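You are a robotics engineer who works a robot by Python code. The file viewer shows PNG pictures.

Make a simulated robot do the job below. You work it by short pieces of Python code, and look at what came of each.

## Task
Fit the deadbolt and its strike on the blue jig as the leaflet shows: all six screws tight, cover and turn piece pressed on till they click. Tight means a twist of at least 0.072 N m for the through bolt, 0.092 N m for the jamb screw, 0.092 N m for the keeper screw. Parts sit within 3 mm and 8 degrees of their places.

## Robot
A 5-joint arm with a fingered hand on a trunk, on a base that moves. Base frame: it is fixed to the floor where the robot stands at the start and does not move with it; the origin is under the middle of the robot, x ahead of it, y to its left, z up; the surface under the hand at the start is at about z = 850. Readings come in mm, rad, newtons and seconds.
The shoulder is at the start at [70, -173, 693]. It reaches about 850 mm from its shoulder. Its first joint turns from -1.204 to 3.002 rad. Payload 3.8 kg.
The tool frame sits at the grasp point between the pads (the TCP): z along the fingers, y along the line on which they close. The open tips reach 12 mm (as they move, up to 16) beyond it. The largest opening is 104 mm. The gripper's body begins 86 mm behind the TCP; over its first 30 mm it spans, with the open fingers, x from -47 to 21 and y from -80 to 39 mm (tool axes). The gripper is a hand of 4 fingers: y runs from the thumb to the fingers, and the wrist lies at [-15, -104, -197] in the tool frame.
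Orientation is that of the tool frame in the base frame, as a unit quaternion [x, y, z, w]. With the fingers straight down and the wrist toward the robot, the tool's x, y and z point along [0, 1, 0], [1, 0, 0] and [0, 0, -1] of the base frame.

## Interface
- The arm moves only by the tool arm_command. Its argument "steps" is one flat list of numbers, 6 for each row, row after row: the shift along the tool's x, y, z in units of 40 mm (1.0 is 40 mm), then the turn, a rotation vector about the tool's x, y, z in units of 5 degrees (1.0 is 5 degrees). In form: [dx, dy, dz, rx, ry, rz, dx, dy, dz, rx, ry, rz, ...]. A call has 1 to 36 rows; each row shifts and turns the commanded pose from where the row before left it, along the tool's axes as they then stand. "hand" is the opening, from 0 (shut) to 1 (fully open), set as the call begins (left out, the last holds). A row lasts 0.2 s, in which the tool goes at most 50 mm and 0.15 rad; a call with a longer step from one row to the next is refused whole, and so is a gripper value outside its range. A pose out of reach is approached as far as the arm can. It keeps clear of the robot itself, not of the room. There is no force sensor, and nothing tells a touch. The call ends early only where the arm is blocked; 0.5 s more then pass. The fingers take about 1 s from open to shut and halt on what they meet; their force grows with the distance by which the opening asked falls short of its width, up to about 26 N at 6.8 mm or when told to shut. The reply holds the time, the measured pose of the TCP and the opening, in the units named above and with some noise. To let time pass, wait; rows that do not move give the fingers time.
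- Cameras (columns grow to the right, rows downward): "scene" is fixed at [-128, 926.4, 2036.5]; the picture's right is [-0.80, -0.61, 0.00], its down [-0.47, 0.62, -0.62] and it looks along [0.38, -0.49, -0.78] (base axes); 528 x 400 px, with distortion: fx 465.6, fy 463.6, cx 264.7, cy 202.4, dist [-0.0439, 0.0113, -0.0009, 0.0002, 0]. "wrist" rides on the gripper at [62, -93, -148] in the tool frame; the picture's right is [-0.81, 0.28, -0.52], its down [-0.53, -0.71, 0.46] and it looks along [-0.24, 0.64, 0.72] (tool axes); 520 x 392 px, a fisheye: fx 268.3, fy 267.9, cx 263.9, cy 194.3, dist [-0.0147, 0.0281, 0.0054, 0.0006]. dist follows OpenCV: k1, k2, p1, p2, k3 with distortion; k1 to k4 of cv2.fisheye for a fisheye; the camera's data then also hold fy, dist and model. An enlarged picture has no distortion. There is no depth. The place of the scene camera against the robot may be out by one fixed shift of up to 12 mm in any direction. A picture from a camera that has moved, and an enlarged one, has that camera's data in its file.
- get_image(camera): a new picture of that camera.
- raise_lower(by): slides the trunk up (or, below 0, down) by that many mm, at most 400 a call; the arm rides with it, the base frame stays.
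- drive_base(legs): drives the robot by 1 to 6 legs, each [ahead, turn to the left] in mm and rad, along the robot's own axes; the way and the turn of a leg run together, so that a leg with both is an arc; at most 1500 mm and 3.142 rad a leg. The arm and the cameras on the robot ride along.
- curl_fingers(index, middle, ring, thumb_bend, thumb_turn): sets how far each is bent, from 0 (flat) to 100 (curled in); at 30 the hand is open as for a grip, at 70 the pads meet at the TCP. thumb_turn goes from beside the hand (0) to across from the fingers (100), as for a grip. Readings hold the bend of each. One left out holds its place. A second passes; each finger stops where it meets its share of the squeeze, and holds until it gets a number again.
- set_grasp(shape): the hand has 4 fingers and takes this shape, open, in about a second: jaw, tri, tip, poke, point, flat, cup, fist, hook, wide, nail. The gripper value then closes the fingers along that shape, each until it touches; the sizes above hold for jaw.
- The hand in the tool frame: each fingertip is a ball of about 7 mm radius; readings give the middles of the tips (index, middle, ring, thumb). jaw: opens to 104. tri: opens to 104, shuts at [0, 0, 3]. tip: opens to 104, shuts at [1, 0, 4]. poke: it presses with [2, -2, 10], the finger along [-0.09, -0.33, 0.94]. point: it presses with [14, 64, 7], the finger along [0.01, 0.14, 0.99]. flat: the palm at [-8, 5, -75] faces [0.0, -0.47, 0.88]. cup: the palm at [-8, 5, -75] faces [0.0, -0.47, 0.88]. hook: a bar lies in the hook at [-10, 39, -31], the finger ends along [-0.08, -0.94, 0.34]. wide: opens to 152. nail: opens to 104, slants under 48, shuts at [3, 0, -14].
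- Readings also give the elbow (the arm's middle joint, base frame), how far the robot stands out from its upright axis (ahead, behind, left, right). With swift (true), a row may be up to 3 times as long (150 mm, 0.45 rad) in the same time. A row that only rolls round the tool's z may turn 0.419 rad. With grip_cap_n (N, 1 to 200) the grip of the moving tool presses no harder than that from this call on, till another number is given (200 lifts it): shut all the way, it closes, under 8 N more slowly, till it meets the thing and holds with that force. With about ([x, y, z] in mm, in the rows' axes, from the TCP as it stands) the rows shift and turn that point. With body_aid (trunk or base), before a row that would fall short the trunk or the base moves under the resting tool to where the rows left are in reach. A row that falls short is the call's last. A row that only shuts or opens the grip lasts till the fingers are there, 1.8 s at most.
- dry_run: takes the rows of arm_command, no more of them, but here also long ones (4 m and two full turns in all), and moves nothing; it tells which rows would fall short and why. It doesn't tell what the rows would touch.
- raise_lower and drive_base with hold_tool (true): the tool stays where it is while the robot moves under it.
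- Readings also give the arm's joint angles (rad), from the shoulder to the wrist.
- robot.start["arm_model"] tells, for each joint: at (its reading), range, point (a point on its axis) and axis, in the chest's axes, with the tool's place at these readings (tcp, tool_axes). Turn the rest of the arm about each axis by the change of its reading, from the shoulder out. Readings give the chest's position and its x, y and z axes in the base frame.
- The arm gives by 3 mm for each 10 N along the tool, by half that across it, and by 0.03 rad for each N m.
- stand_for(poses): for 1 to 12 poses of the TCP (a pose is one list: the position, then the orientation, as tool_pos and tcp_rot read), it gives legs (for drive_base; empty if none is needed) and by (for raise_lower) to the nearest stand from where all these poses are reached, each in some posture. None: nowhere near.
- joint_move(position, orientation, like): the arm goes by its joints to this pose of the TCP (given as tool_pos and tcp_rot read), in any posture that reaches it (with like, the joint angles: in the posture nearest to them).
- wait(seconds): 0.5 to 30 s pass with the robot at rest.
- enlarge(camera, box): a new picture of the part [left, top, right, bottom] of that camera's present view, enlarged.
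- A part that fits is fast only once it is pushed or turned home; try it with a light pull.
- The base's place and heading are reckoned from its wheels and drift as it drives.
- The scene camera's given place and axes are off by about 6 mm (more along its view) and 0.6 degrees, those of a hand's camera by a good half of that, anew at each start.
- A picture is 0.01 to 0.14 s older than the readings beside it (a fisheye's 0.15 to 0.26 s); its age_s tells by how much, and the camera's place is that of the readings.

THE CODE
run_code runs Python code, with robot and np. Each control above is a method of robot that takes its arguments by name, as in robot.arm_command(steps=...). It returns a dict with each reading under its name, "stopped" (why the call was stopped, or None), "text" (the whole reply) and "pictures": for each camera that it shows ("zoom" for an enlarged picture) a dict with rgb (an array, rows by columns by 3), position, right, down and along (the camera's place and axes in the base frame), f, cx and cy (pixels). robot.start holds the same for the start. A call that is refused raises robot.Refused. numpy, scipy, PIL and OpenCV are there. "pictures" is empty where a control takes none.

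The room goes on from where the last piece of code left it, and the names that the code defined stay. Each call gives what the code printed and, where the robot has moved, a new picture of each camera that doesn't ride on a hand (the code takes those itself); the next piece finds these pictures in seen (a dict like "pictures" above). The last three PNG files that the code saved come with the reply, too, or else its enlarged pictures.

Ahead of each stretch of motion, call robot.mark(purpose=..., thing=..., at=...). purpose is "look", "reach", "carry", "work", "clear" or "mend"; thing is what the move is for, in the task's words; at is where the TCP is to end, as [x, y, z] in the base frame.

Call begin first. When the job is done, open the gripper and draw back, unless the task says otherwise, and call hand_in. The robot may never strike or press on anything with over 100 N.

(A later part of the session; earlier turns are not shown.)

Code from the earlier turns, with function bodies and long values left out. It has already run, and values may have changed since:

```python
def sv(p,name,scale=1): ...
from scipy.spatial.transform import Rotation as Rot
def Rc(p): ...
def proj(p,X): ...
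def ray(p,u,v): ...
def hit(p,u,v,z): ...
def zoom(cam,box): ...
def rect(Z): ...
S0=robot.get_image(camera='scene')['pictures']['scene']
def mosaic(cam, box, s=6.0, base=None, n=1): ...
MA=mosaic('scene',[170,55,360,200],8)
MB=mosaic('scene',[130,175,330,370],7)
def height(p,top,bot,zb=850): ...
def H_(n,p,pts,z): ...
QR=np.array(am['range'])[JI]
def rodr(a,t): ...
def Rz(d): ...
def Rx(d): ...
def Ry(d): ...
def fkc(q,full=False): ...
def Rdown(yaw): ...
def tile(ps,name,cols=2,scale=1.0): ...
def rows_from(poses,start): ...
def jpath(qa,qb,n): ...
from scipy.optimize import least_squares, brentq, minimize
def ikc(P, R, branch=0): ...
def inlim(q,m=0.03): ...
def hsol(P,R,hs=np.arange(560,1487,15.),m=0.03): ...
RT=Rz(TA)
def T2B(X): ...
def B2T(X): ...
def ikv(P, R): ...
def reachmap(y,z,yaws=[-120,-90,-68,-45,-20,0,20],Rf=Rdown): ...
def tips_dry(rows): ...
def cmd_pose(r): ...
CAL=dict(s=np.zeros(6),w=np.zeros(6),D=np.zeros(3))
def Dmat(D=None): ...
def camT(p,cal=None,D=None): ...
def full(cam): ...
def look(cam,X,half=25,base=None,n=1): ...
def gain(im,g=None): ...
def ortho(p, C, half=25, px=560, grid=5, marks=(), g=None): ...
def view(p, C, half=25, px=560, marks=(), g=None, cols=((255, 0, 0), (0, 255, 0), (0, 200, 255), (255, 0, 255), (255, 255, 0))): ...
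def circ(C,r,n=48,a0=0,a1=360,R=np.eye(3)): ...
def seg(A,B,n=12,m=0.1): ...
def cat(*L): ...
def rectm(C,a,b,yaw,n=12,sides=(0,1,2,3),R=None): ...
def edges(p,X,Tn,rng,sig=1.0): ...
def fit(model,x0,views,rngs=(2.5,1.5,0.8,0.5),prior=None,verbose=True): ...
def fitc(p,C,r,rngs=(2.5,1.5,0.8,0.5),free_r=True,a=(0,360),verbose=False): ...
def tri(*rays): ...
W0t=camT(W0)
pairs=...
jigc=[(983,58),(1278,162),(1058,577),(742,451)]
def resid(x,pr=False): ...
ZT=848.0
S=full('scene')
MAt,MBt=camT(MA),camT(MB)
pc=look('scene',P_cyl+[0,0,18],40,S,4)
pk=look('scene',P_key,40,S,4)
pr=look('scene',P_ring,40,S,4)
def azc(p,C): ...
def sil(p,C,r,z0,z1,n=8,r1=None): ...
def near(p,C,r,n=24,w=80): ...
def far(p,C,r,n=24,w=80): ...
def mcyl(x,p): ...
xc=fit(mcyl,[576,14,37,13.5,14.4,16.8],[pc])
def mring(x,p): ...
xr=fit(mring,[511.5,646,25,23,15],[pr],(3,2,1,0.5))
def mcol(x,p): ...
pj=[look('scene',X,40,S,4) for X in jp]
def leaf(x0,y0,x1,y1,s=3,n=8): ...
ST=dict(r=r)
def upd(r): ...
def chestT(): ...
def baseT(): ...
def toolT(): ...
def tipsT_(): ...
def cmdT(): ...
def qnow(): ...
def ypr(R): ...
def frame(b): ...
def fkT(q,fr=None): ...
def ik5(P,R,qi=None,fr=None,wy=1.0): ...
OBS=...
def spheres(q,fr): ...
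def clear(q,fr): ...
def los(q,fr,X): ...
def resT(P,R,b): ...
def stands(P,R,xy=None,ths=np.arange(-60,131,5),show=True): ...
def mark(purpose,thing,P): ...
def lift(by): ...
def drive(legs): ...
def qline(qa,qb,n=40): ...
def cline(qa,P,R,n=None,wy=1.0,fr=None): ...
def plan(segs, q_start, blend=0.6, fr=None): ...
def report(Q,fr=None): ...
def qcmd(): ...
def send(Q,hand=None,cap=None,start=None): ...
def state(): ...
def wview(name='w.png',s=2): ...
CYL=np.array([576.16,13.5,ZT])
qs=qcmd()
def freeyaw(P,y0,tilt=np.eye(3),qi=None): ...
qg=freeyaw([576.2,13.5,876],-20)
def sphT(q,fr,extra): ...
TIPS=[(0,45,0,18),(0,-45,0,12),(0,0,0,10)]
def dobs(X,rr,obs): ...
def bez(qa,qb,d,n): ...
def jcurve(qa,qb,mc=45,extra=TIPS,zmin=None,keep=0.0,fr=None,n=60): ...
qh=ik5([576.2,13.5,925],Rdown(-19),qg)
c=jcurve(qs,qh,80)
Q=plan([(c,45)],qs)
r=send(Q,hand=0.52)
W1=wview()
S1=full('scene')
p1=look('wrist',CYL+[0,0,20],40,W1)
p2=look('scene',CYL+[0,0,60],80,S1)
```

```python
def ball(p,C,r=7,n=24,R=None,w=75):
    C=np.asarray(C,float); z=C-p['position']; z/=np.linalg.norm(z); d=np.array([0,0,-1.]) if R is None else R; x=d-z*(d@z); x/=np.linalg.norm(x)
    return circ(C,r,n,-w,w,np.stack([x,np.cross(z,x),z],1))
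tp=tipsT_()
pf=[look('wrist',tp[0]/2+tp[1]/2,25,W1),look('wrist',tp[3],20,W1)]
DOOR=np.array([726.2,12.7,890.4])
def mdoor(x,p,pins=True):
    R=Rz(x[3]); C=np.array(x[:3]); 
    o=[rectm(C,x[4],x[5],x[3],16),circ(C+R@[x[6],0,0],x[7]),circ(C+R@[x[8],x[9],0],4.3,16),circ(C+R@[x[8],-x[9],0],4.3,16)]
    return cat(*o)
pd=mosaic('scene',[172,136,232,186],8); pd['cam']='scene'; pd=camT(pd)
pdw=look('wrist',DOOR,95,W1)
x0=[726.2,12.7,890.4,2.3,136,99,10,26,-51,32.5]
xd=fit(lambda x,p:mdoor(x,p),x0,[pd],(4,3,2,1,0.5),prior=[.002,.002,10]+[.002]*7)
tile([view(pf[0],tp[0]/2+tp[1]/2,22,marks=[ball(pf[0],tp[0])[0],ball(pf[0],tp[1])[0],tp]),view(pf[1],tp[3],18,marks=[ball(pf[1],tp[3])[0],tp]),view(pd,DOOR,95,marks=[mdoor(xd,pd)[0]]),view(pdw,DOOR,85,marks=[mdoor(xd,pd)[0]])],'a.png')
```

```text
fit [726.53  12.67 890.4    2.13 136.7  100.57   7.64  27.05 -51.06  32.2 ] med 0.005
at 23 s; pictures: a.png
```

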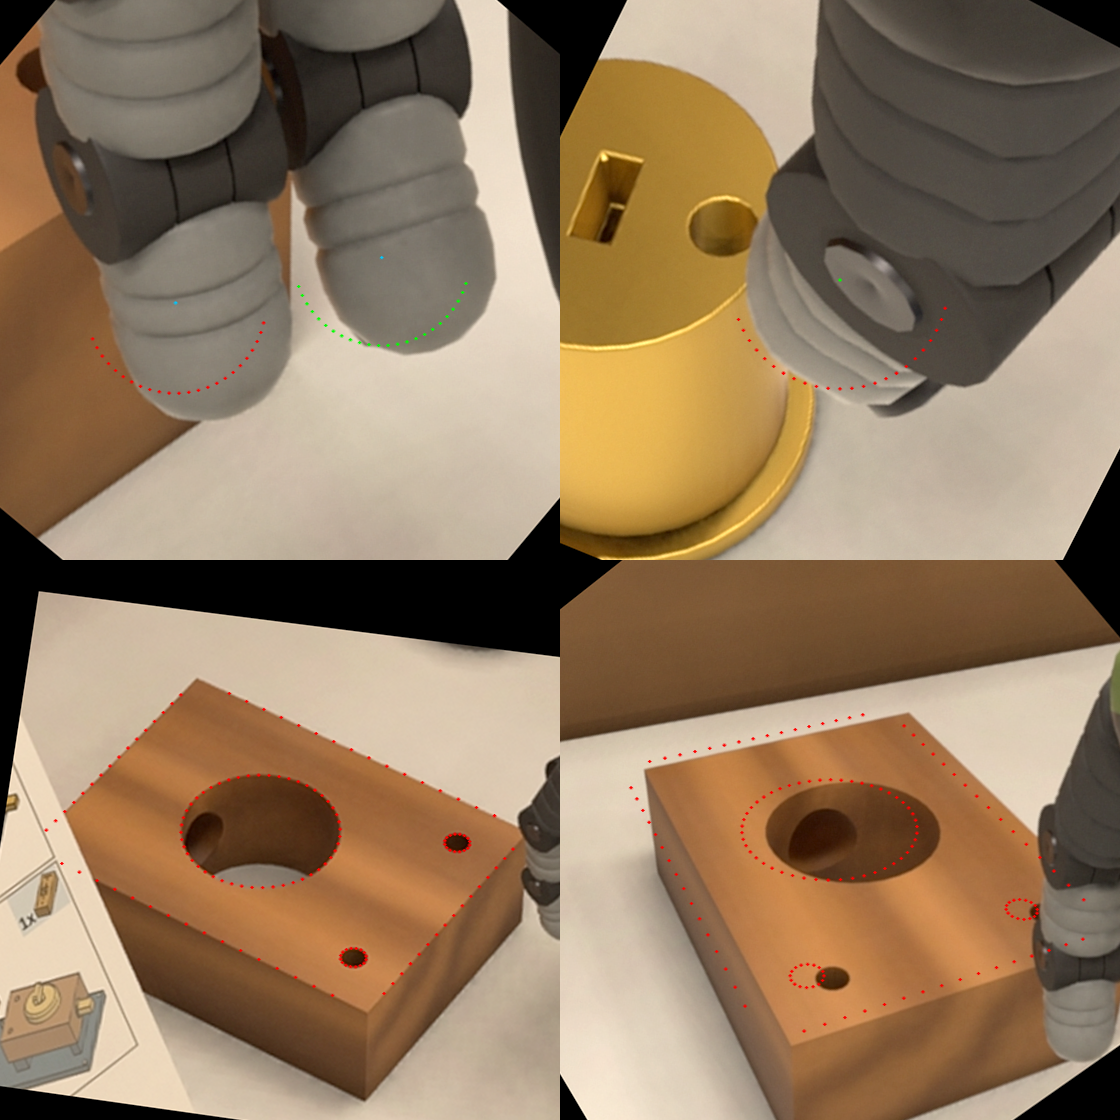

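```python
OB=[]   # (feature, cam, rawpose, station, picid, dir in camera frame, sigma mm)
def addob(name,p,X,station,pic,sig=0.2):
    d=Rc(p).T@(np.asarray(X)-p['position']); OB.append((name,p['cam'],p['raw'],station,pic,d/np.linalg.norm(d),sig))
def shiftfit(p,model,init=(0,0),rngs=(2.5,1.5,0.8,0.5)):
    x=fit(lambda x,p:(model[0]+[x[0],x[1],0],model[1]),init,[p],rngs,verbose=False); return np.array([x[0],x[1],0])
def corner(C,e1,e2,L=25): return cat(seg(C,C+e1*L,14),seg(C,C+e2*L,14))
Rd=Rz(xd[3]);Cd=xd[:3]
dfe={'bore':(Cd+Rd@[xd[6],0,0],lambda C:circ(C,27)),'dh2':(Cd+Rd@[xd[8],xd[9],0],lambda C:circ(C,4.3,24)),'dh1':(Cd+Rd@[xd[8],-xd[9],0],lambda C:circ(C,4.3,24))}
for n_,(i,j) in {'dc':(-1,-1),'dc2':(1,-1),'dc3':(-1,1),'dc4':(1,1)}.items():
    dfe[n_]=(Cd+Rd@[i*xd[4]/2,j*xd[5]/2,0],lambda C,i=i,j=j:corner(C,-i*Rd[:,0],-j*Rd[:,1]))
Cb=Cd+Rd@[-xd[4]/2,xd[5]/2,0]; Cb[2]=ZT
dfe['dc3b']=(Cb,lambda C:cat(seg(C,C-Rd[:,1]*25),seg(C,C+[0,0,25])))
mk=[[],[]]
for n_,(C,m) in dfe.items():
    if n_!='dc4':
        d=shiftfit(pd,m(C)); addob(n_,pd,C+d,None,None); mk[0].append(m(C+d)[0])
    if n_ not in('dh1','dc'):
        d=shiftfit(pdw,m(C),(-1,-7),(4,2.5,1.5,0.8)); addob(n_,pdw,C+d,1,1); mk[1].append(m(C+d)[0]); print(n_,d)
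T=np.array([xc[0],xc[1],ZT+xc[2]]); e=Rz(xc[3])[:,0]*10
for n_,C,m in (('cyltop',T,lambda C,p:cat(circ(C,14.45),circ(C+e,2.6,16),circ(C-e,2.6,16))),('cylbot',CYL,lambda C,p:near(p,C,17,24,70))):
    d=shiftfit(pc,m(C,pc)); addob(n_,pc,C+d,None,None)
    d=shiftfit(p1,m(C,p1),(0,-6),(3,2,1,0.5)); addob(n_,p1,C+d,1,1); print(n_,d); mk[1].append(m(C+d,p1)[0])
# fingertips
ps=look('scene',tp[0],40,S1,4); TF=[]
for i in (0,1):
    d=shiftfit(pf[0],ball(pf[0],tp[i]),(0,-3),(3,2,1,0.5)); addob(f'tip{i}',pf[0],tp[i]+d,1,1,0.4); TF.append(ball(pf[0],tp[i]+d)[0]); print('tipw',d)
    d=shiftfit(ps,ball(ps,tp[i]),(1,5),(3,2,1,0.5)); addob(f'tip{i}',ps,tp[i]+d,None,None,0.4); mk[0].append(ball(ps,tp[i]+d)[0]); print('tips',d)
tile([view(pd,DOOR,95,marks=mk[0]),view(pdw,DOOR,85,marks=mk[1]),view(p1,CYL+[0,0,20],32,marks=mk[1]),view(pf[0],tp[0]/2+tp[1]/2,22,marks=TF),view(ps,tp[0],30,marks=mk[0][-2:])],'a.png',3)
```

```text
bore [-4.019 -6.182  0.   ]
dh2 [-3.331 -5.657  0.   ]
dc2 [-5.076 -6.162  0.   ]
dc3 [-3.111 -5.748  0.   ]
dc4 [-4.169 -5.89   0.   ]
dc3b [-3.822 -2.737  0.   ]
cyltop [-2.541 -5.084  0.   ]
cylbot [-1.085 -7.06   0.   ]
tipw [-3.656  0.406  0.   ]
tips [-0.288  4.79   0.   ]
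tipw [-2.117 -0.945  0.   ]
tips [1.086 3.266 0.   ]
at 23 s; pictures: a.png
```

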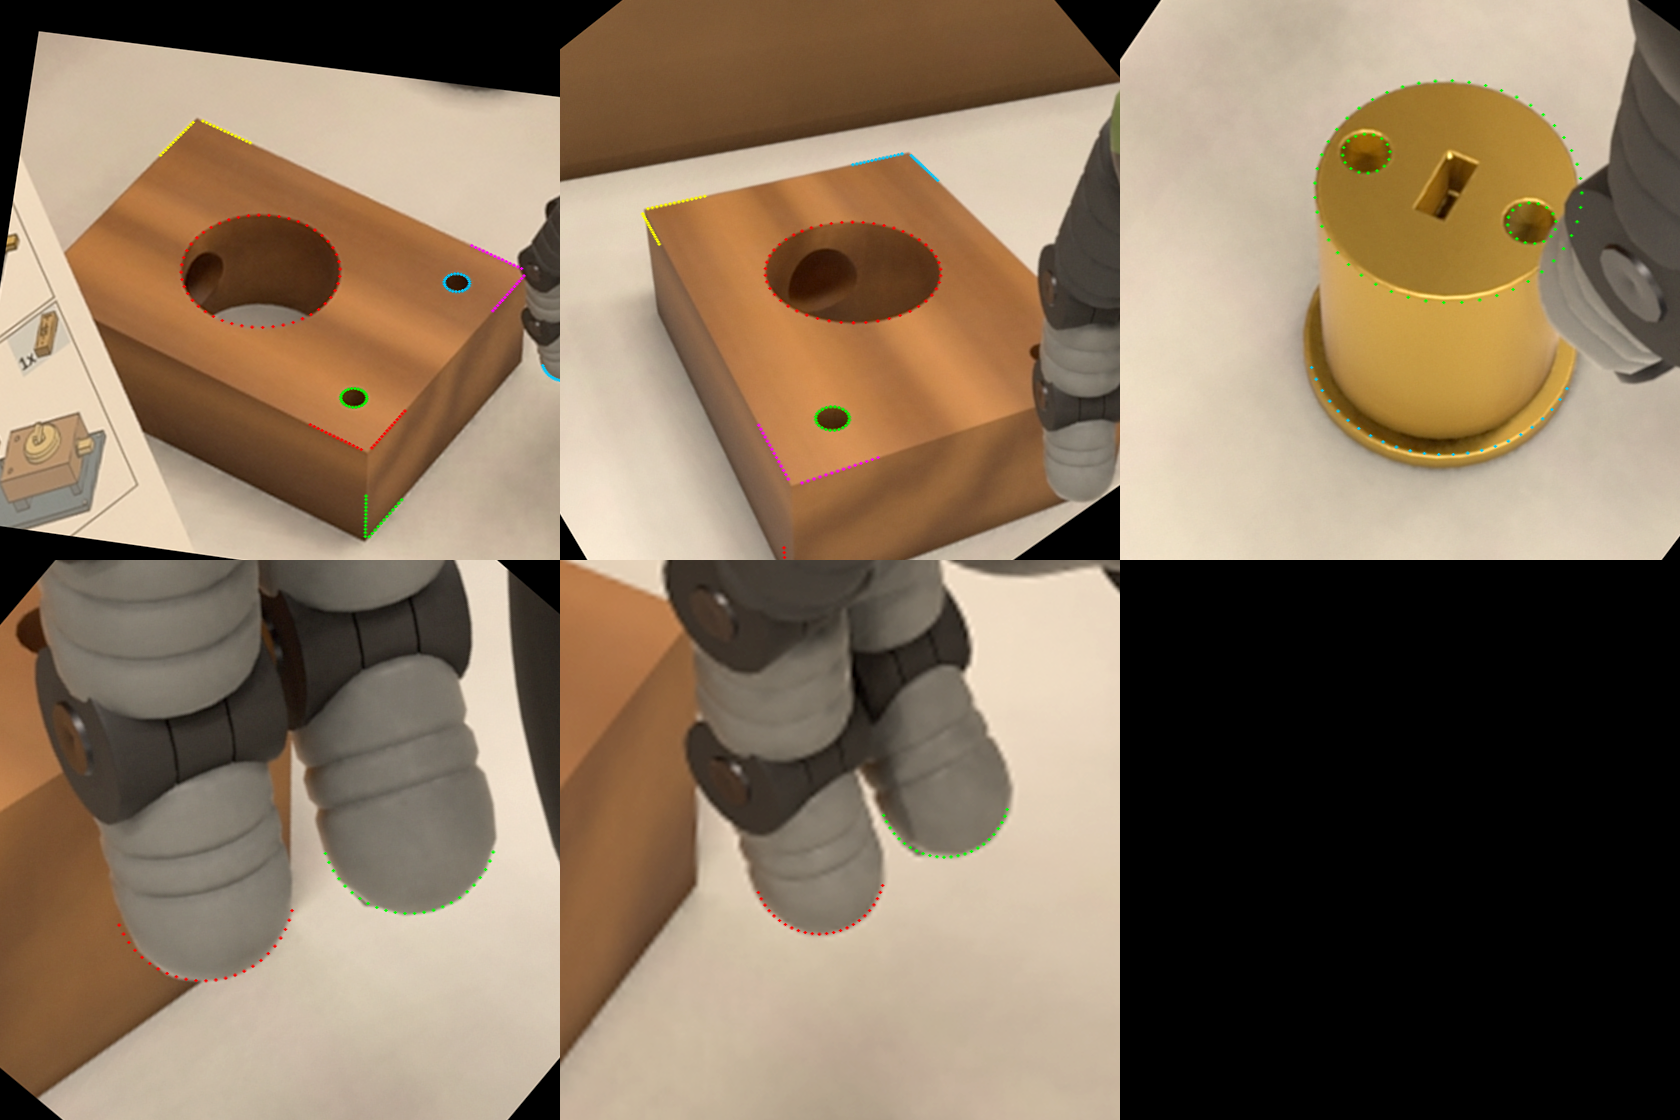

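```python
def mos(X,half,s=7,n=1):
    uv=proj(S,X)[0]; h=half/np.linalg.norm(np.asarray(X)-S['position'])*S['f']
    b=[max(uv[0]-h,0),max(uv[1]-h,0),min(uv[0]+h,528),min(uv[1]+h,400)]
    p=mosaic('scene',b,s,S0,n); p['cam']='scene'; return camT(p)
pjig=mos([397.5,116,860],150,7,2)
def Hq(p,pts,z): return np.array([hit(p,*q,z) for q in pts])
jm=Hq(MBt,[(488,892),(796,1034),(735,1146),(422,1001)],880); rf=Hq(MBt,[(798,670),(957,867),(893,908),(736,711)],850); cv_=hit(MBt,592,628,862); pl_=hit(MAt,372,595,854.3)
print(jm,rf,cv_,pl_)
pjamb=mos(jm.mean(0),85,7,2);prf=mos(rf.mean(0),70,7,2);pcv=look('scene',cv_,45,S,4);ppl=look('scene',pl_,45,S,4)
shapes={'jig':(pjig,lambda x:cat(rectm([x[0],x[1],860],x[2],x[3],x[4],40)),[397.5,116,150,250,0]),
'jamb':(pjamb,lambda x:rectm([x[0],x[1],880],x[2],x[3],x[4],24),[*jm.mean(0)[:2],134,49,0]),
'reinf':(prf,lambda x:rectm([x[0],x[1],850],x[2],x[3],x[4],24),[*rf.mean(0)[:2],111,31,-28.5]),
'door':(pd,lambda x:mdoor([x[0],x[1],890.4,*x[2:]],None),[xd[0],xd[1],*xd[3:]]),
'ring':(pr,lambda x:cat(circ([x[0],x[1],873],x[2]),circ([x[0],x[1],873],x[3])),[xr[0],xr[1],23.1,15.1]),
'plate':(ppl,lambda x:circ([x[0],x[1],854.3],x[2]),[pl_[0],pl_[1],31]),
}
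XS={}
for k,(p,m,x0) in shapes.items(): XS[k]=fit(lambda x,p:m(x),x0,[p],(3,2,1,0.6))
tile([view(p,m(XS[k])[0].mean(0),np.ptp(m(XS[k])[0],axis=0).max()*0.62,marks=[m(XS[k])[0]]) for k,(p,m,_) in shapes.items()],'a.png',3)
```

```text
[[460.244 477.057 880.   ]
 [326.715 478.691 880.   ]
 [327.388 527.147 880.   ]
 [460.165 526.697 880.   ]] [[404.895 322.85  850.   ]
 [307.313 376.503 850.   ]
 [322.685 403.39  850.   ]
 [419.293 351.029 850.   ]] [487.644 347.462 862.   ] [ 765.34  -169.833  854.3  ]
fit [397.78 115.47 150.73 251.78  -0.24] med 0.018
fit [394.39 502.21 133.04  50.18  -0.3 ] med 0.008
fit [363.86 362.78 111.    31.71 -28.76] med 0.011
fit [726.51  12.66   2.12 136.68 100.56   7.65  27.07 -51.03  32.22] med 0.009
fit [512.89 645.33  23.11  15.13] med 0.014
fit [ 764.79 -168.86   32.29] med 0.0
at 23 s; pictures: a.png
```

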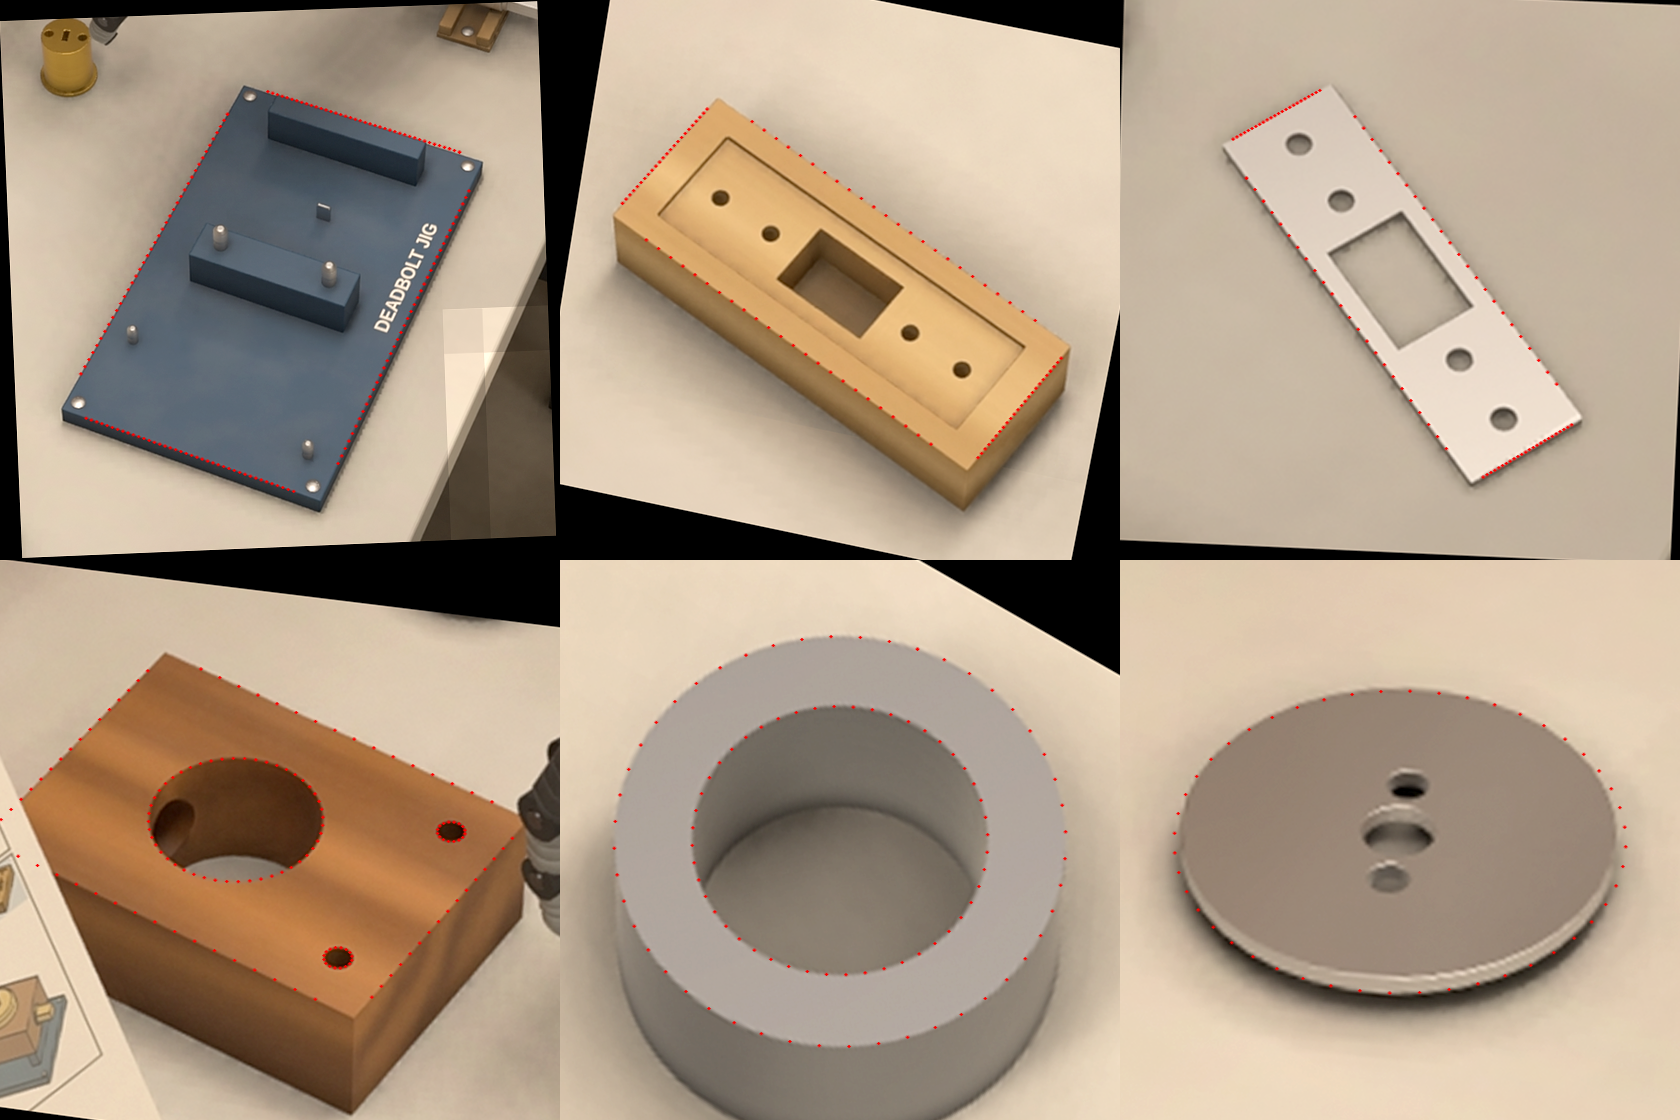

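```python
pe=[mos([270,w_,848],60,7) for w_ in (600,300,0,-330)]
pb=[mos([868,w_,848],60,7) for w_ in (-50,-350)]
tile([ortho(p,[270,w_,848],25,400) for p,w_ in zip(pe,(600,300,0,-330))]+[ortho(p,[868,w_,848],40,400,10) for p,w_ in zip(pb,(-50,-350))],'a.png',3)
keys=['jig','jamb','door','ring']
def tilted(p,t):
    o={k:v for k,v in p.items()}; Rt=Rx(t[0])@Ry(t[1]); R=Rt@Rc(p); c=np.array([450,100,850.]); o.update(position=c+Rt@(p['position']-c),right=R[:,0],down=R[:,1],along=R[:,2]); return o
obs={k:edges(shapes[k][0],*shapes[k][1](XS[k]),0.7) for k in keys}
def rs(x):
    o=[];i=2
    for k in keys:
        n=len(XS[k]);E,nr,wt,sc=obs[k]; o.append(((proj(tilted(shapes[k][0],x[:2]),shapes[k][1](x[i:i+n])[0])-E)*nr).sum(1)*wt/sc); i+=n
    return np.concatenate(o)
s=least_squares(rs,np.r_[0,0,np.concatenate([XS[k] for k in keys])],loss='cauchy',f_scale=0.08); print(s.x, np.sqrt(np.diag(np.linalg.inv(s.jac.T@s.jac)))[:2]*0.05)
```

```text
[ -0.173   0.307 397.883 115.302 150.524 252.345  -0.15  394.265 502.638 132.731  50.211  -0.205 725.981  13.736   2.331 136.137 100.663   7.674  27.033 -50.808  32.288
 512.248 645.896  23.051  15.092] [0.065 0.042]
at 23 s; pictures: a.png
```

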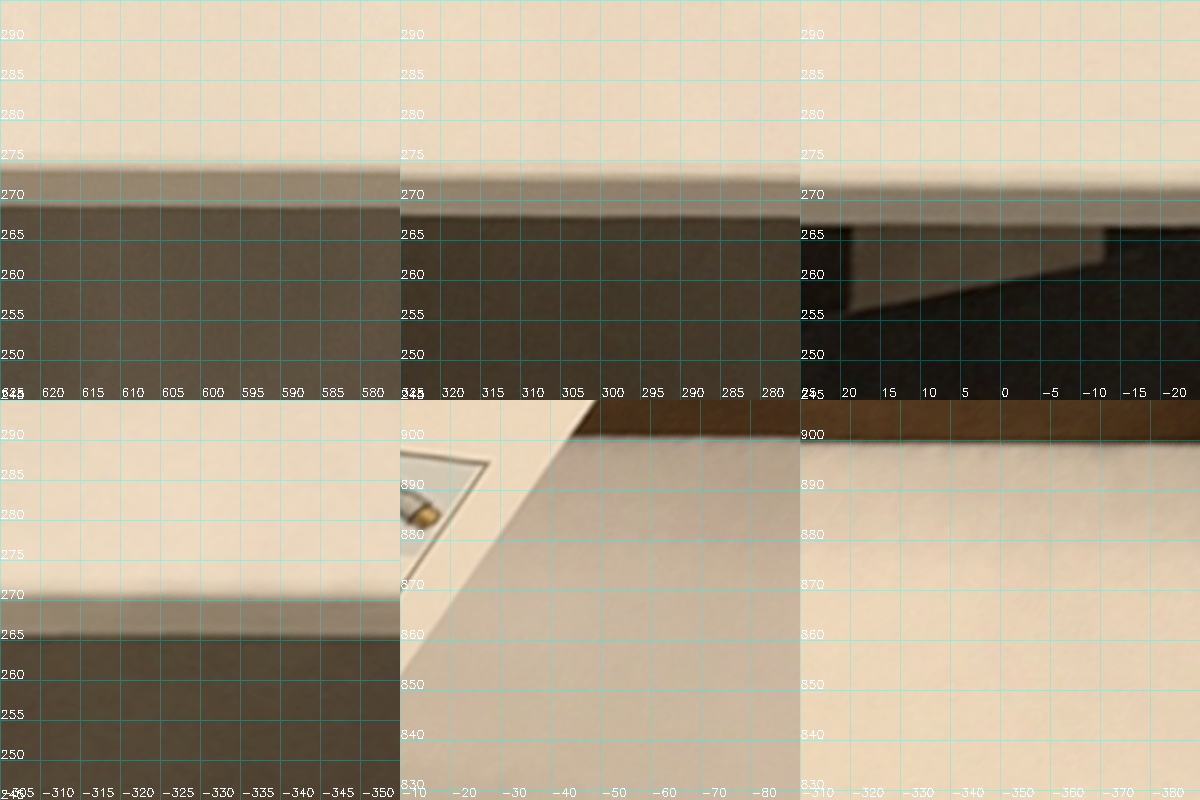

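```python
print(hit(MAt,468,135,848),hit(MAt,1290,383,848),hit(MAt,900,258,848)); print(hit(S,24,313,848),hit(S,100,352,848),hit(S,180,394,848))
Xe=[[860,-495,848],[560,-497,848],[400,-498,848],[860,715,848],[600,715,848],[400,715,848]]
Xe=[hit(MAt,520,150,848),hit(MAt,1000,290,848),hit(MAt,1250,370,848),hit(S,35,319,848),hit(S,100,352,848),hit(S,175,391,848)]
pq=[mos(X,50,7) for X in Xe]
tile([ortho(p,X,25,400) for p,X in zip(pq,Xe)],'a.png',3)
```

```text
[ 894.769 -509.871  848.   ] [ 434.707 -503.924  848.   ] [ 647.904 -512.13   848.   ]
[892.448 704.085 848.   ] [634.095 702.364 848.   ] [390.395 704.15  848.   ]
at 23 s; pictures: a.png
```

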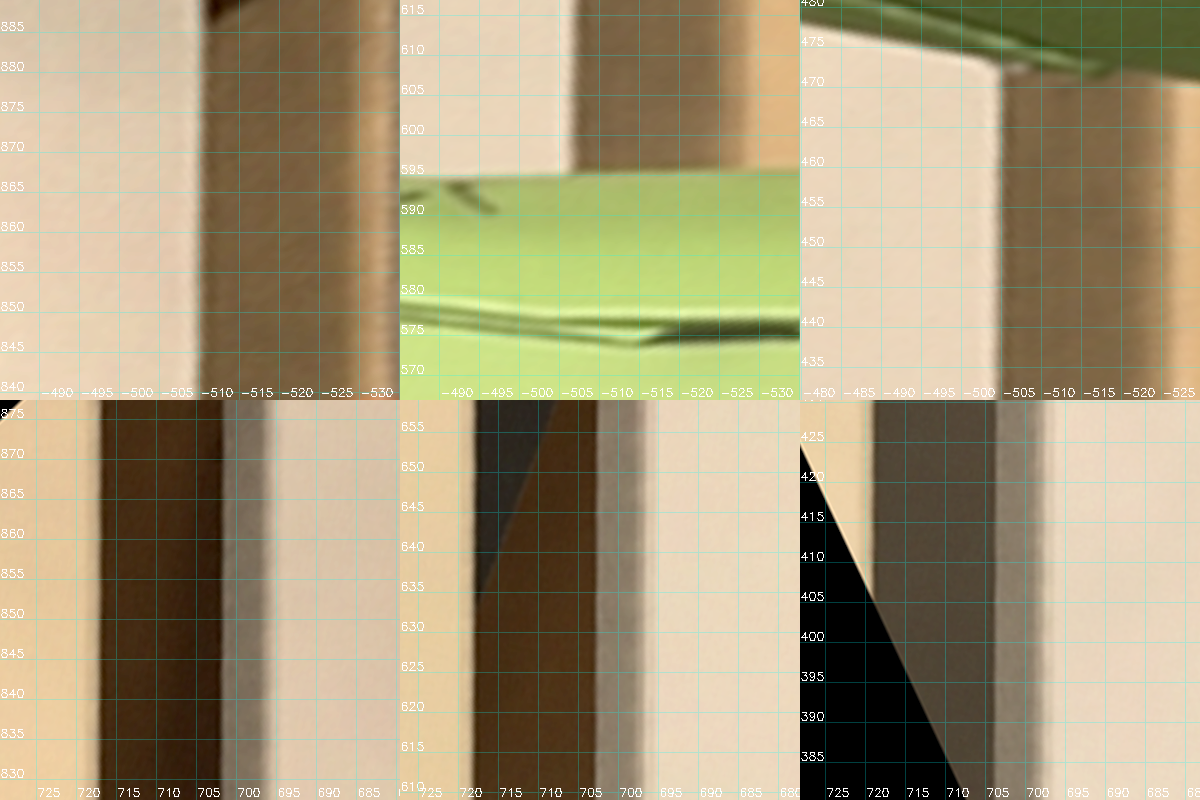

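```python
def lineob(p,A,B):
    X,Tn=seg(A,B,20,0); E,nr,wt,sc=edges(p,X,Tn,1.5); return [(p,e) for e,w_ in zip(E,wt) if w_>0.5]
LN={'front':sum([lineob(p,[v_,w_-25,848],[v_,w_+25,848]) for p,v_,w_ in zip(pe,(269.1,268,266.8,265.4),(600,300,0,-330))],[]),
'back':sum([lineob(p,[v_,w0_,848],[v_,w0_-35,848]) for p,v_,w0_ in zip(pb,(900.7,899.6),(-55,-330))],[]),
'right':lineob(pq[0],[840,-508.1,848],[880,-508.6,848])+lineob(pq[1],[598,-504.6,848],[620,-504.9,848])+lineob(pq[2],[430,-502,848],[465,-502.5,848]),
'left':sum([lineob(p,[v_-22,w_,848],[v_+22,w_,848]) for p,v_,w_ in zip(pq[3:],(850,635,405),(701.9,702.8,703.8))],[])}
def rs2(x):
    o=[]
    for k,(n_,L_) in enumerate(LN.items()):
        X=np.array([hit(tilted(p,x[:2]),*e,848) for p,e in L_])@Rz(x[2]); c=X[:,0 if k<2 else 1]; o.append(c-c.mean())
    return np.concatenate(o)
s=least_squares(rs2,[0,0,0],loss='cauchy',f_scale=0.15); print(s.x,np.median(abs(s.fun)),np.sqrt(np.diag(np.linalg.inv(s.jac.T@s.jac)))*0.1)
TILT=s.x.copy()
RS=Rz(-TILT[2])@Rc(tilted(S,TILT))   # scene camera axes with the table level and square to T
print(np.degrees(Rot.from_matrix((RT.T@S['raw']['R']).T@RS).as_rotvec()), CAL['s'])
```

```text
[-0.097  0.362 -0.198] 0.04192599658426843 [0.019 0.033 0.004]
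[ 0.411  0.547 -0.383] [-5.29  -2.677 -8.553  0.475  0.382  0.002]
at 23 s; pictures: none, as the robot has not moved
```

```python
OB=[o for o in OB if not(o[1]=='wrist' and o[0] in('dc3b','cylbot'))]
for k,(a,b) in pairs.items():
    if k in('dc','dc2','dh1','dh2'): pass
    else: addob(k,MAt,MAt['position']+ray(MAt,*a)*1000,None,None,0.6)
    if k not in('dc2',): addob(k,W0t,W0t['position']+ray(W0t,b[0]/2-0.25,b[1]/2-0.25)*300,0,0,0.6)
CAL['s'][3:]=np.degrees(Rot.from_matrix((RT.T@S['raw']['R']).T@RS).as_rotvec())
TIPOB={'tip0':(1,np.array(r['tool_pos'])+Rot.from_quat(r['tcp_rot']).apply(r['fingertips'][0])),'tip1':(1,np.array(r['tool_pos'])+Rot.from_quat(r['tcp_rot']).apply(r['fingertips'][1]))}
ZT=850.
def bundle(pr=True):
    fn=sorted({o[0] for o in OB}); sts=sorted({o[3] for o in OB if o[3] is not None}); pics=sorted({o[4] for o in OB if o[4] is not None})
    def un(x):
        cal=dict(s=np.r_[CAL['s'][:2],x[0],CAL['s'][3:]],w=x[1:7],D=None); i=7
        Ds=dict(zip(sts,x[i:i+3*len(sts)].reshape(-1,3)));i+=3*len(sts)
        Es=dict(zip(pics,x[i:i+6*len(pics)].reshape(-1,6)));i+=6*len(pics)
        return cal,Ds,Es,dict(zip(fn,x[i:].reshape(-1,3)))
    def cam(o,cal,Ds,Es):
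        if o[1]=='scene': return RT.T@o[2]['pos']+cal['s'][:3],RS
        A,t=Dmat(Ds[o[3]]);R=A@o[2]['R'];e=Es[o[4]]; dR=Rot.from_rotvec(np.radians(e[3:])).as_matrix()
        return A@o[2]['pos']+t+R@cal['w'][:3]+e[:3],dR@R@Rot.from_rotvec(np.radians(cal['w'][3:])).as_matrix()
    def f(x,show=False):
        cal,Ds,Es,X=un(x); out=[];cc={}
        for o in OB:
            if o[4] not in cc: cc[o[4]]=cam(o,cal,Ds,Es)
            c,R=cc[o[4]]; e=np.cross(X[o[0]]-c,R@o[5]); out.append(e/o[6])
            if show and np.linalg.norm(e)>2*o[6]: print('  big',o[0],o[1],o[4],np.linalg.norm(e).round(2))
        out+=[cal['w'][:3]/2.2,cal['w'][3:]/0.22]+[D/[10,10,1] for D in Ds.values()]+[e/[1.2,1.2,1.2,.17,.17,.17] for e in Es.values()]
        out+=[[(X[k][2]-ZT)/s_ for k,s_ in(('dcb',.5),('st1b',.5),('col',1),('cylbot',.5),('dc3b',.3))]]
        out+=[[(X[k][2]-X['bore'][2])/0.1 for k in('dh1','dh2','dc','dc2','dc3','dc4')],[(X[k][2]-X[j][2])/0.2 for k,j in(('st1','st2'),('st1','hole'),('tb1','tb2'),('k1','k2'),('b1','b2'))]]
        out+=[(X[a]-X[b])[:2]/s_ for a,b,s_ in(('dc','dcb',.2),('dc3','dc3b',.2),('st1','st1b',.3),('cyltop','cylbot',.2))]
        out+=[[(np.linalg.norm(X['dc']-X['dc3'])-100)/0.3,(np.linalg.norm(X['dc2']-X['dc4'])-100)/0.3]]
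        for k,(st,P) in TIPOB.items():
            A,t=Dmat(Ds[st]); out.append((X[k]-(A@P+t+Es[st][:3]))/1.2)
        return np.concatenate(out)
    X0=[]
    for k in fn:
        o=[o for o in OB if o[0]==k][0]; c,R=cam(o,CAL,{s:np.zeros(3) for s in sts},{p:np.zeros(6) for p in pics}); d=R@o[5]; X0.append(c+d*(880-c[2])/d[2])
    s=least_squares(f,np.r_[CAL['s'][2],CAL['w'],np.zeros(3*len(sts)+6*len(pics)),np.ravel(X0)],loss='soft_l1')
    cal,Ds,Es,X=un(s.x); f(s.x,True); print(cal,Ds,Es,np.sqrt(np.diag(np.linalg.inv(s.jac.T@s.jac)))[:7],sep='\n')
    if pr:
        for k in fn: print(k,X[k].round(2))
    return cal,Ds,Es,X
cal,Ds,Es,FX=bundle()
```

```text
big dc wrist 0 1.82
  big dcb wrist 0 1.76
{'s': array([ -5.29 ,  -2.677, -15.696,   0.411,   0.547,  -0.383]), 'w': array([ 0.257, -3.147, -0.653,  0.007, -0.094,  0.018]), 'D': None}
{0: array([-8.728,  7.123,  0.254]), 1: array([-8.034,  4.906,  0.751])}
{0: array([-0.095,  0.084, -0.205,  0.029,  0.061,  0.002]), 1: array([-0.09 ,  0.064,  1.196,  0.013, -0.049,  0.018])}
[3.819 1.046 1.15  1.429 0.169 0.183 0.186]
b1 [ 470.59 -235.66  878.12]
b2 [ 470.48 -263.51  878.11]
blue [ 667.48 -338.06 1044.18]
bore [723.05  22.94 892.75]
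col [ 583.13 -119.24  850.28]
cylbot [567.2   21.85 849.99]
cyltop [567.23  21.87 885.5 ]
dc [650.57 -30.19 892.72]
dc2 [784.84 -23.9  892.76]
dc3 [645.83  69.57 892.76]
dc3b [645.8   69.64 849.82]
dc4 [780.72  76.3  892.74]
dcb [650.58 -30.13 850.32]
dh1 [666.57 -11.43 892.75]
dh2 [663.68  52.38 892.75]
drv [ 663.64 -256.75 1073.56]
hole [ 665.84 -256.72  917.77]
k1 [ 470.38 -180.07  882.22]
k2 [ 470.56 -207.9   882.23]
keep [ 384.81 -284.35  862.48]
plate [ 754.34 -157.99  856.6 ]
rackscr [ 484.21 -111.97  869.22]
st1 [ 630.08 -203.53  917.74]
st1b [ 630.18 -203.52  850.  ]
st2 [ 699.29 -204.36  917.7 ]
tail [ 470.71 -295.19  905.93]
tb1 [ 470.52 -123.48  894.53]
tb2 [ 470.31 -151.44  894.54]
tip0 [602.59  23.35 924.43]
tip1 [597.18   6.41 924.06]
at 23 s; pictures: none, as the robot has not moved
```

```python
def Dmat(D=None):
    D=CAL['D'] if D is None else D
    return Rz(D[2])@RT.T, np.array([D[0],D[1],D[3] if len(D)>3 else 0])
CAL['s']=cal['s'].copy();CAL['w']=cal['w'].copy();CAL['D']=np.r_[Ds[1],1.0]
for k,(lo,hi) in list(OBS.items()): OBS[k]=(list(np.array(lo)+[-8,10,0]),list(np.array(hi)+[-8,10,2]))
OBS['wall']=([895,-900,0],[1000,1200,2500])
S=camT(S);MAt=camT(MA);MBt=camT(MB)
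for n_ in ('pc','pk','pl','pr','pd','pjig','pjamb','prf','pcv','ppl','p1','pdw','W1'): globals()[n_]=camT(globals()[n_])
pj=[camT(p) for p in pj]
xc=fit(mcyl,[567.2,21.9,35.5,13,14.45,17],[pc]); CYL=np.array([xc[0],xc[1],ZT])
print(Hq(MBt,jigc,862))
ZJ=862.
def mjig(x,p):
    C=np.array([x[0],x[1],ZT+x[4]]); a,b=x[2]/2,x[3]/2
    return cat(rectm(C,x[2],x[3],0,30,(0,1)),seg([x[0]+a,x[1]+b,ZT],[x[0]-a,x[1]+b,ZT],30),seg(C+[-a,b,0],C+[-a,-b,0],30),seg(C+[-a,-b,0],C+[-a+24,-b,0],10),seg(C+[a,-b,0],C+[a-24,-b,0],10))
J0=Hq(MBt,jigc,862).mean(0)
xj=fit(mjig,[J0[0],J0[1],150,250,12],[pjig],(2,1.2,0.8,0.5))
KEY=hit(MBt,1077,224.5,ZJ); print(KEY)
def mkey(x,p):
    C=np.array([x[0],x[1],ZJ]); a=x[2]/2;t=1.0
    return cat(seg(C+[a,t,0],C+[a,t,x[3]-1]),seg(C+[-a,-t,0],C+[-a,-t,x[3]-1]),seg(C+[a,t,0],C+[-a,t,0]),seg(C+[a,-t,x[3]],C+[-a,-t,x[3]],8,0.2))
xk=fit(mkey,[KEY[0],KEY[1]+0.5,8,10],[pk],(1.5,1,0.6,0.5))
def mpin(x,p,r=4):
    C=np.array(x[:3]); return cat(sil(p,C,r,C[2]+1,C[2]+8),near(p,C,r,16,70))
PINS=[]
for p,q,z,rr in zip(pj,[(834,369),(1045,522),(947,256),(1081,307)],(ZJ,ZJ,883,883),(3,3,4,4)):
    X=hit(MBt,*q,z); PINS.append(fit(lambda x,p:mpin([x[0],x[1],z],p,rr),X[:2],[p],(2,1,0.6)).tolist()+[z])
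for n,t,b in [('rail1',(1098,343),(1097,368)),('rail1b',(908,265),(908,294)),('rail2',(1195,163),(1194,189)),('rail2b',(1012,92),(1012,121))]: print(n,*height(MBt,t,b,ZJ))
tile([view(pk,KEY,15,marks=[mkey(xk,pk)[0]])]+[view(p,X,20,marks=[mpin(X,p,rr)[0]]) for p,X,rr in zip(pj,PINS,(3,3,4,4))]+[view(pjig,[390,90,870],70,marks=[mjig(xj,pjig)[0]])],'a.png',3)
```

```text
fit [567.29  21.83  35.4   13.64  14.32  16.83] med 0.003
[[464.594  -1.486 862.   ]
 [315.574  -2.837 862.   ]
 [316.082 245.891 862.   ]
 [463.982 246.587 862.   ]]
fit [390.56 121.7  149.28 248.79  11.41] med 0.017
[384.283  70.954 862.   ]
fit [384.16  72.2    7.94  11.04] med 0.011
fit [448.03 190.78] med 0.004
fit [332.52 222.68] med 0.001
fit [423.22 127.13] med 0.004
fit [359.31 127.16] med 0.004
rail1 [344.194 140.434 862.   ] [344.629 140.59  880.453]
rail1b [436.254 139.725 862.   ] [436.317 139.755 883.178]
rail2 [344.365  28.775 862.   ] [345.207  29.039 880.601]
rail2b [436.174  27.957 862.   ] [436.712  28.18  882.668]
at 23 s; pictures: a.png
```

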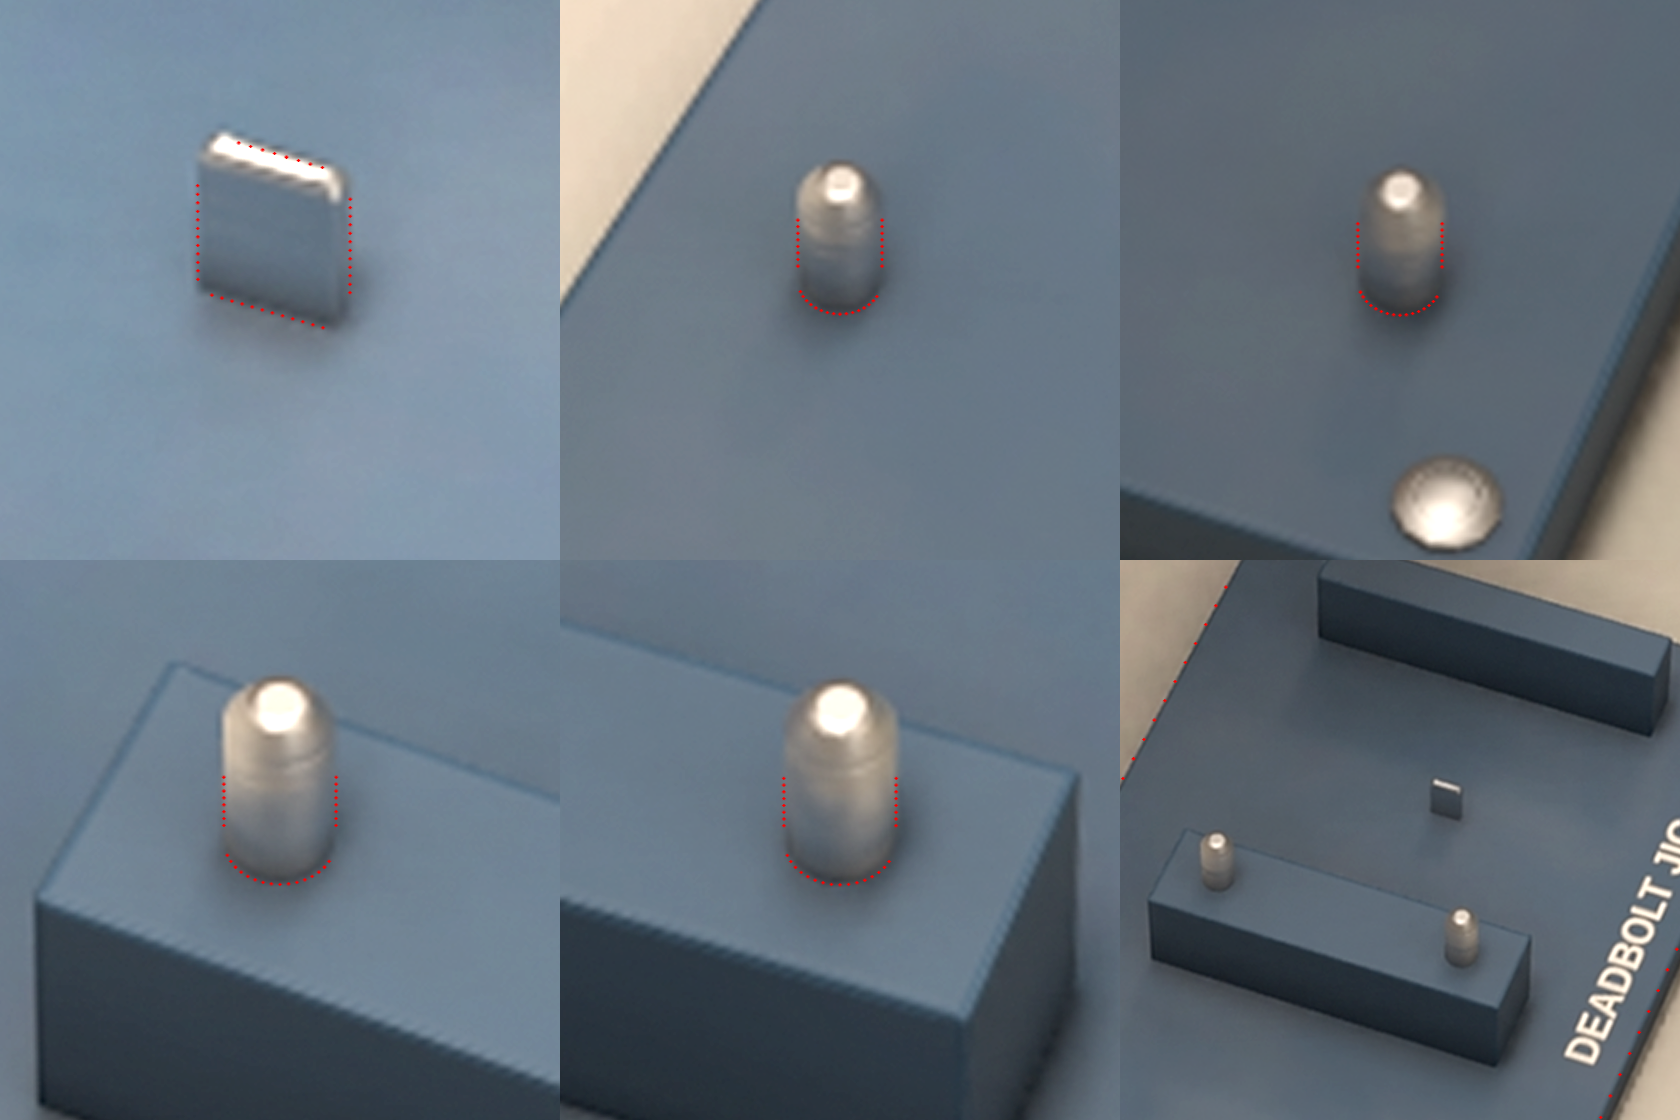

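```python
ZR=886.
def grip(hand,cap=None,n=1):
    kw={} if cap is None else dict(grip_cap_n=cap)
    r=upd(robot.arm_command(steps=[0.]*6*n,hand=float(hand),**kw)); state(); print(r['fingertips'],r['bend']); return r
qs=qcmd(); print(ST['cmd'][0],toolT()[0])
Pg=np.array([CYL[0],CYL[1],881.5]); qg=freeyaw(Pg,-20,qi=qs); Rg=fkT(qg)[1]; print(ypr(Rg))
mark('reach','cylinder',Pg)
Q=plan([(cline(qs,Pg,Rg),14)],qs); report(Q); send(Q)
Wg=full('wrist'); pa=look('wrist',CYL+[0,0,25],45,Wg); pb_=look('scene',CYL+[0,0,25],50,S)
tile([view(pa,CYL+[0,0,25],42,marks=[mcyl(xc,pa)[0],tipsT_()]),view(pb_,CYL+[0,0,25],45,marks=[mcyl(xc,pb_)[0],tipsT_()])],'a.png')
```

```text
[567.835  25.743 925.576] [568.074  25.62  925.4  ]
[-12.684   0.769  -0.151]
rows 4 clear (81, 'table') end [567.3  21.8 881.5] [-12.68   0.77  -0.15] [-0.47  0.75  1.66 -1.15  1.69]
t 24.2 tool [567.49  23.19 881.2 ] ypr [-12.71   0.7   -0.23] gap 53.3 base [  -8.13    1.87   63.07 1443.7 ]
at 24 s; pictures: scene, a.png
```

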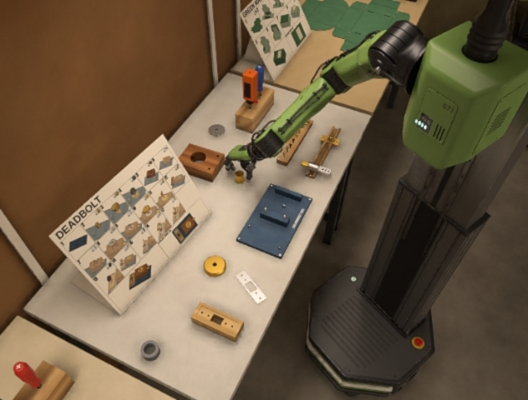

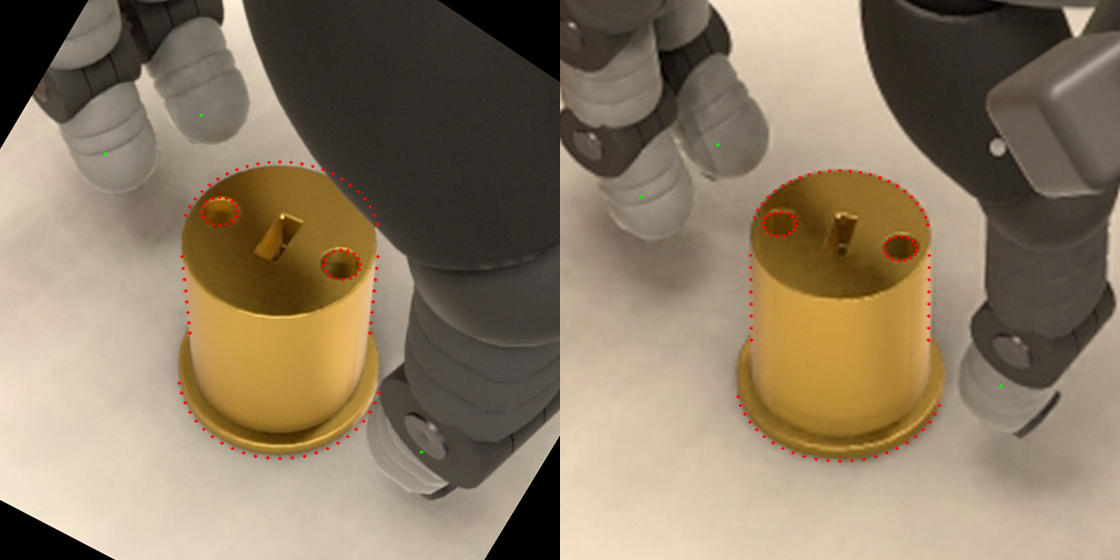

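```python
r=grip(0.0)
def both(C,half,model=None,name='a.png',extra=(),n=2):
    Wg=full('wrist'); a=look('wrist',C,half*1.15,Wg,n); b=look('scene',C,half*1.15,S,n)
    if name: tile([view(p,C,half,700,marks=([model(p)[0]] if model else [])+list(extra)) for p in (a,b)],name)
    return a,b
pa,pb_=both(CYL+[0,0,22],36,lambda p:mcyl(xc,p),extra=[tipsT_()])
```

```text
t 26.3 tool [567.57  23.07 881.5 ] ypr [-12.87   0.7   -0.23] gap 17.9 base [  -8.09    2.06   63.07 1443.7 ]
[[8.1, 16.3, 3.7], [-10.3, 14.8, 3.0], [-25.8, -8.3, -60.9], [0.7, -19.1, 3.6]] [62.0, 64.0, 99.0, 61.0, 100.0]
at 26 s; pictures: scene, a.png
```

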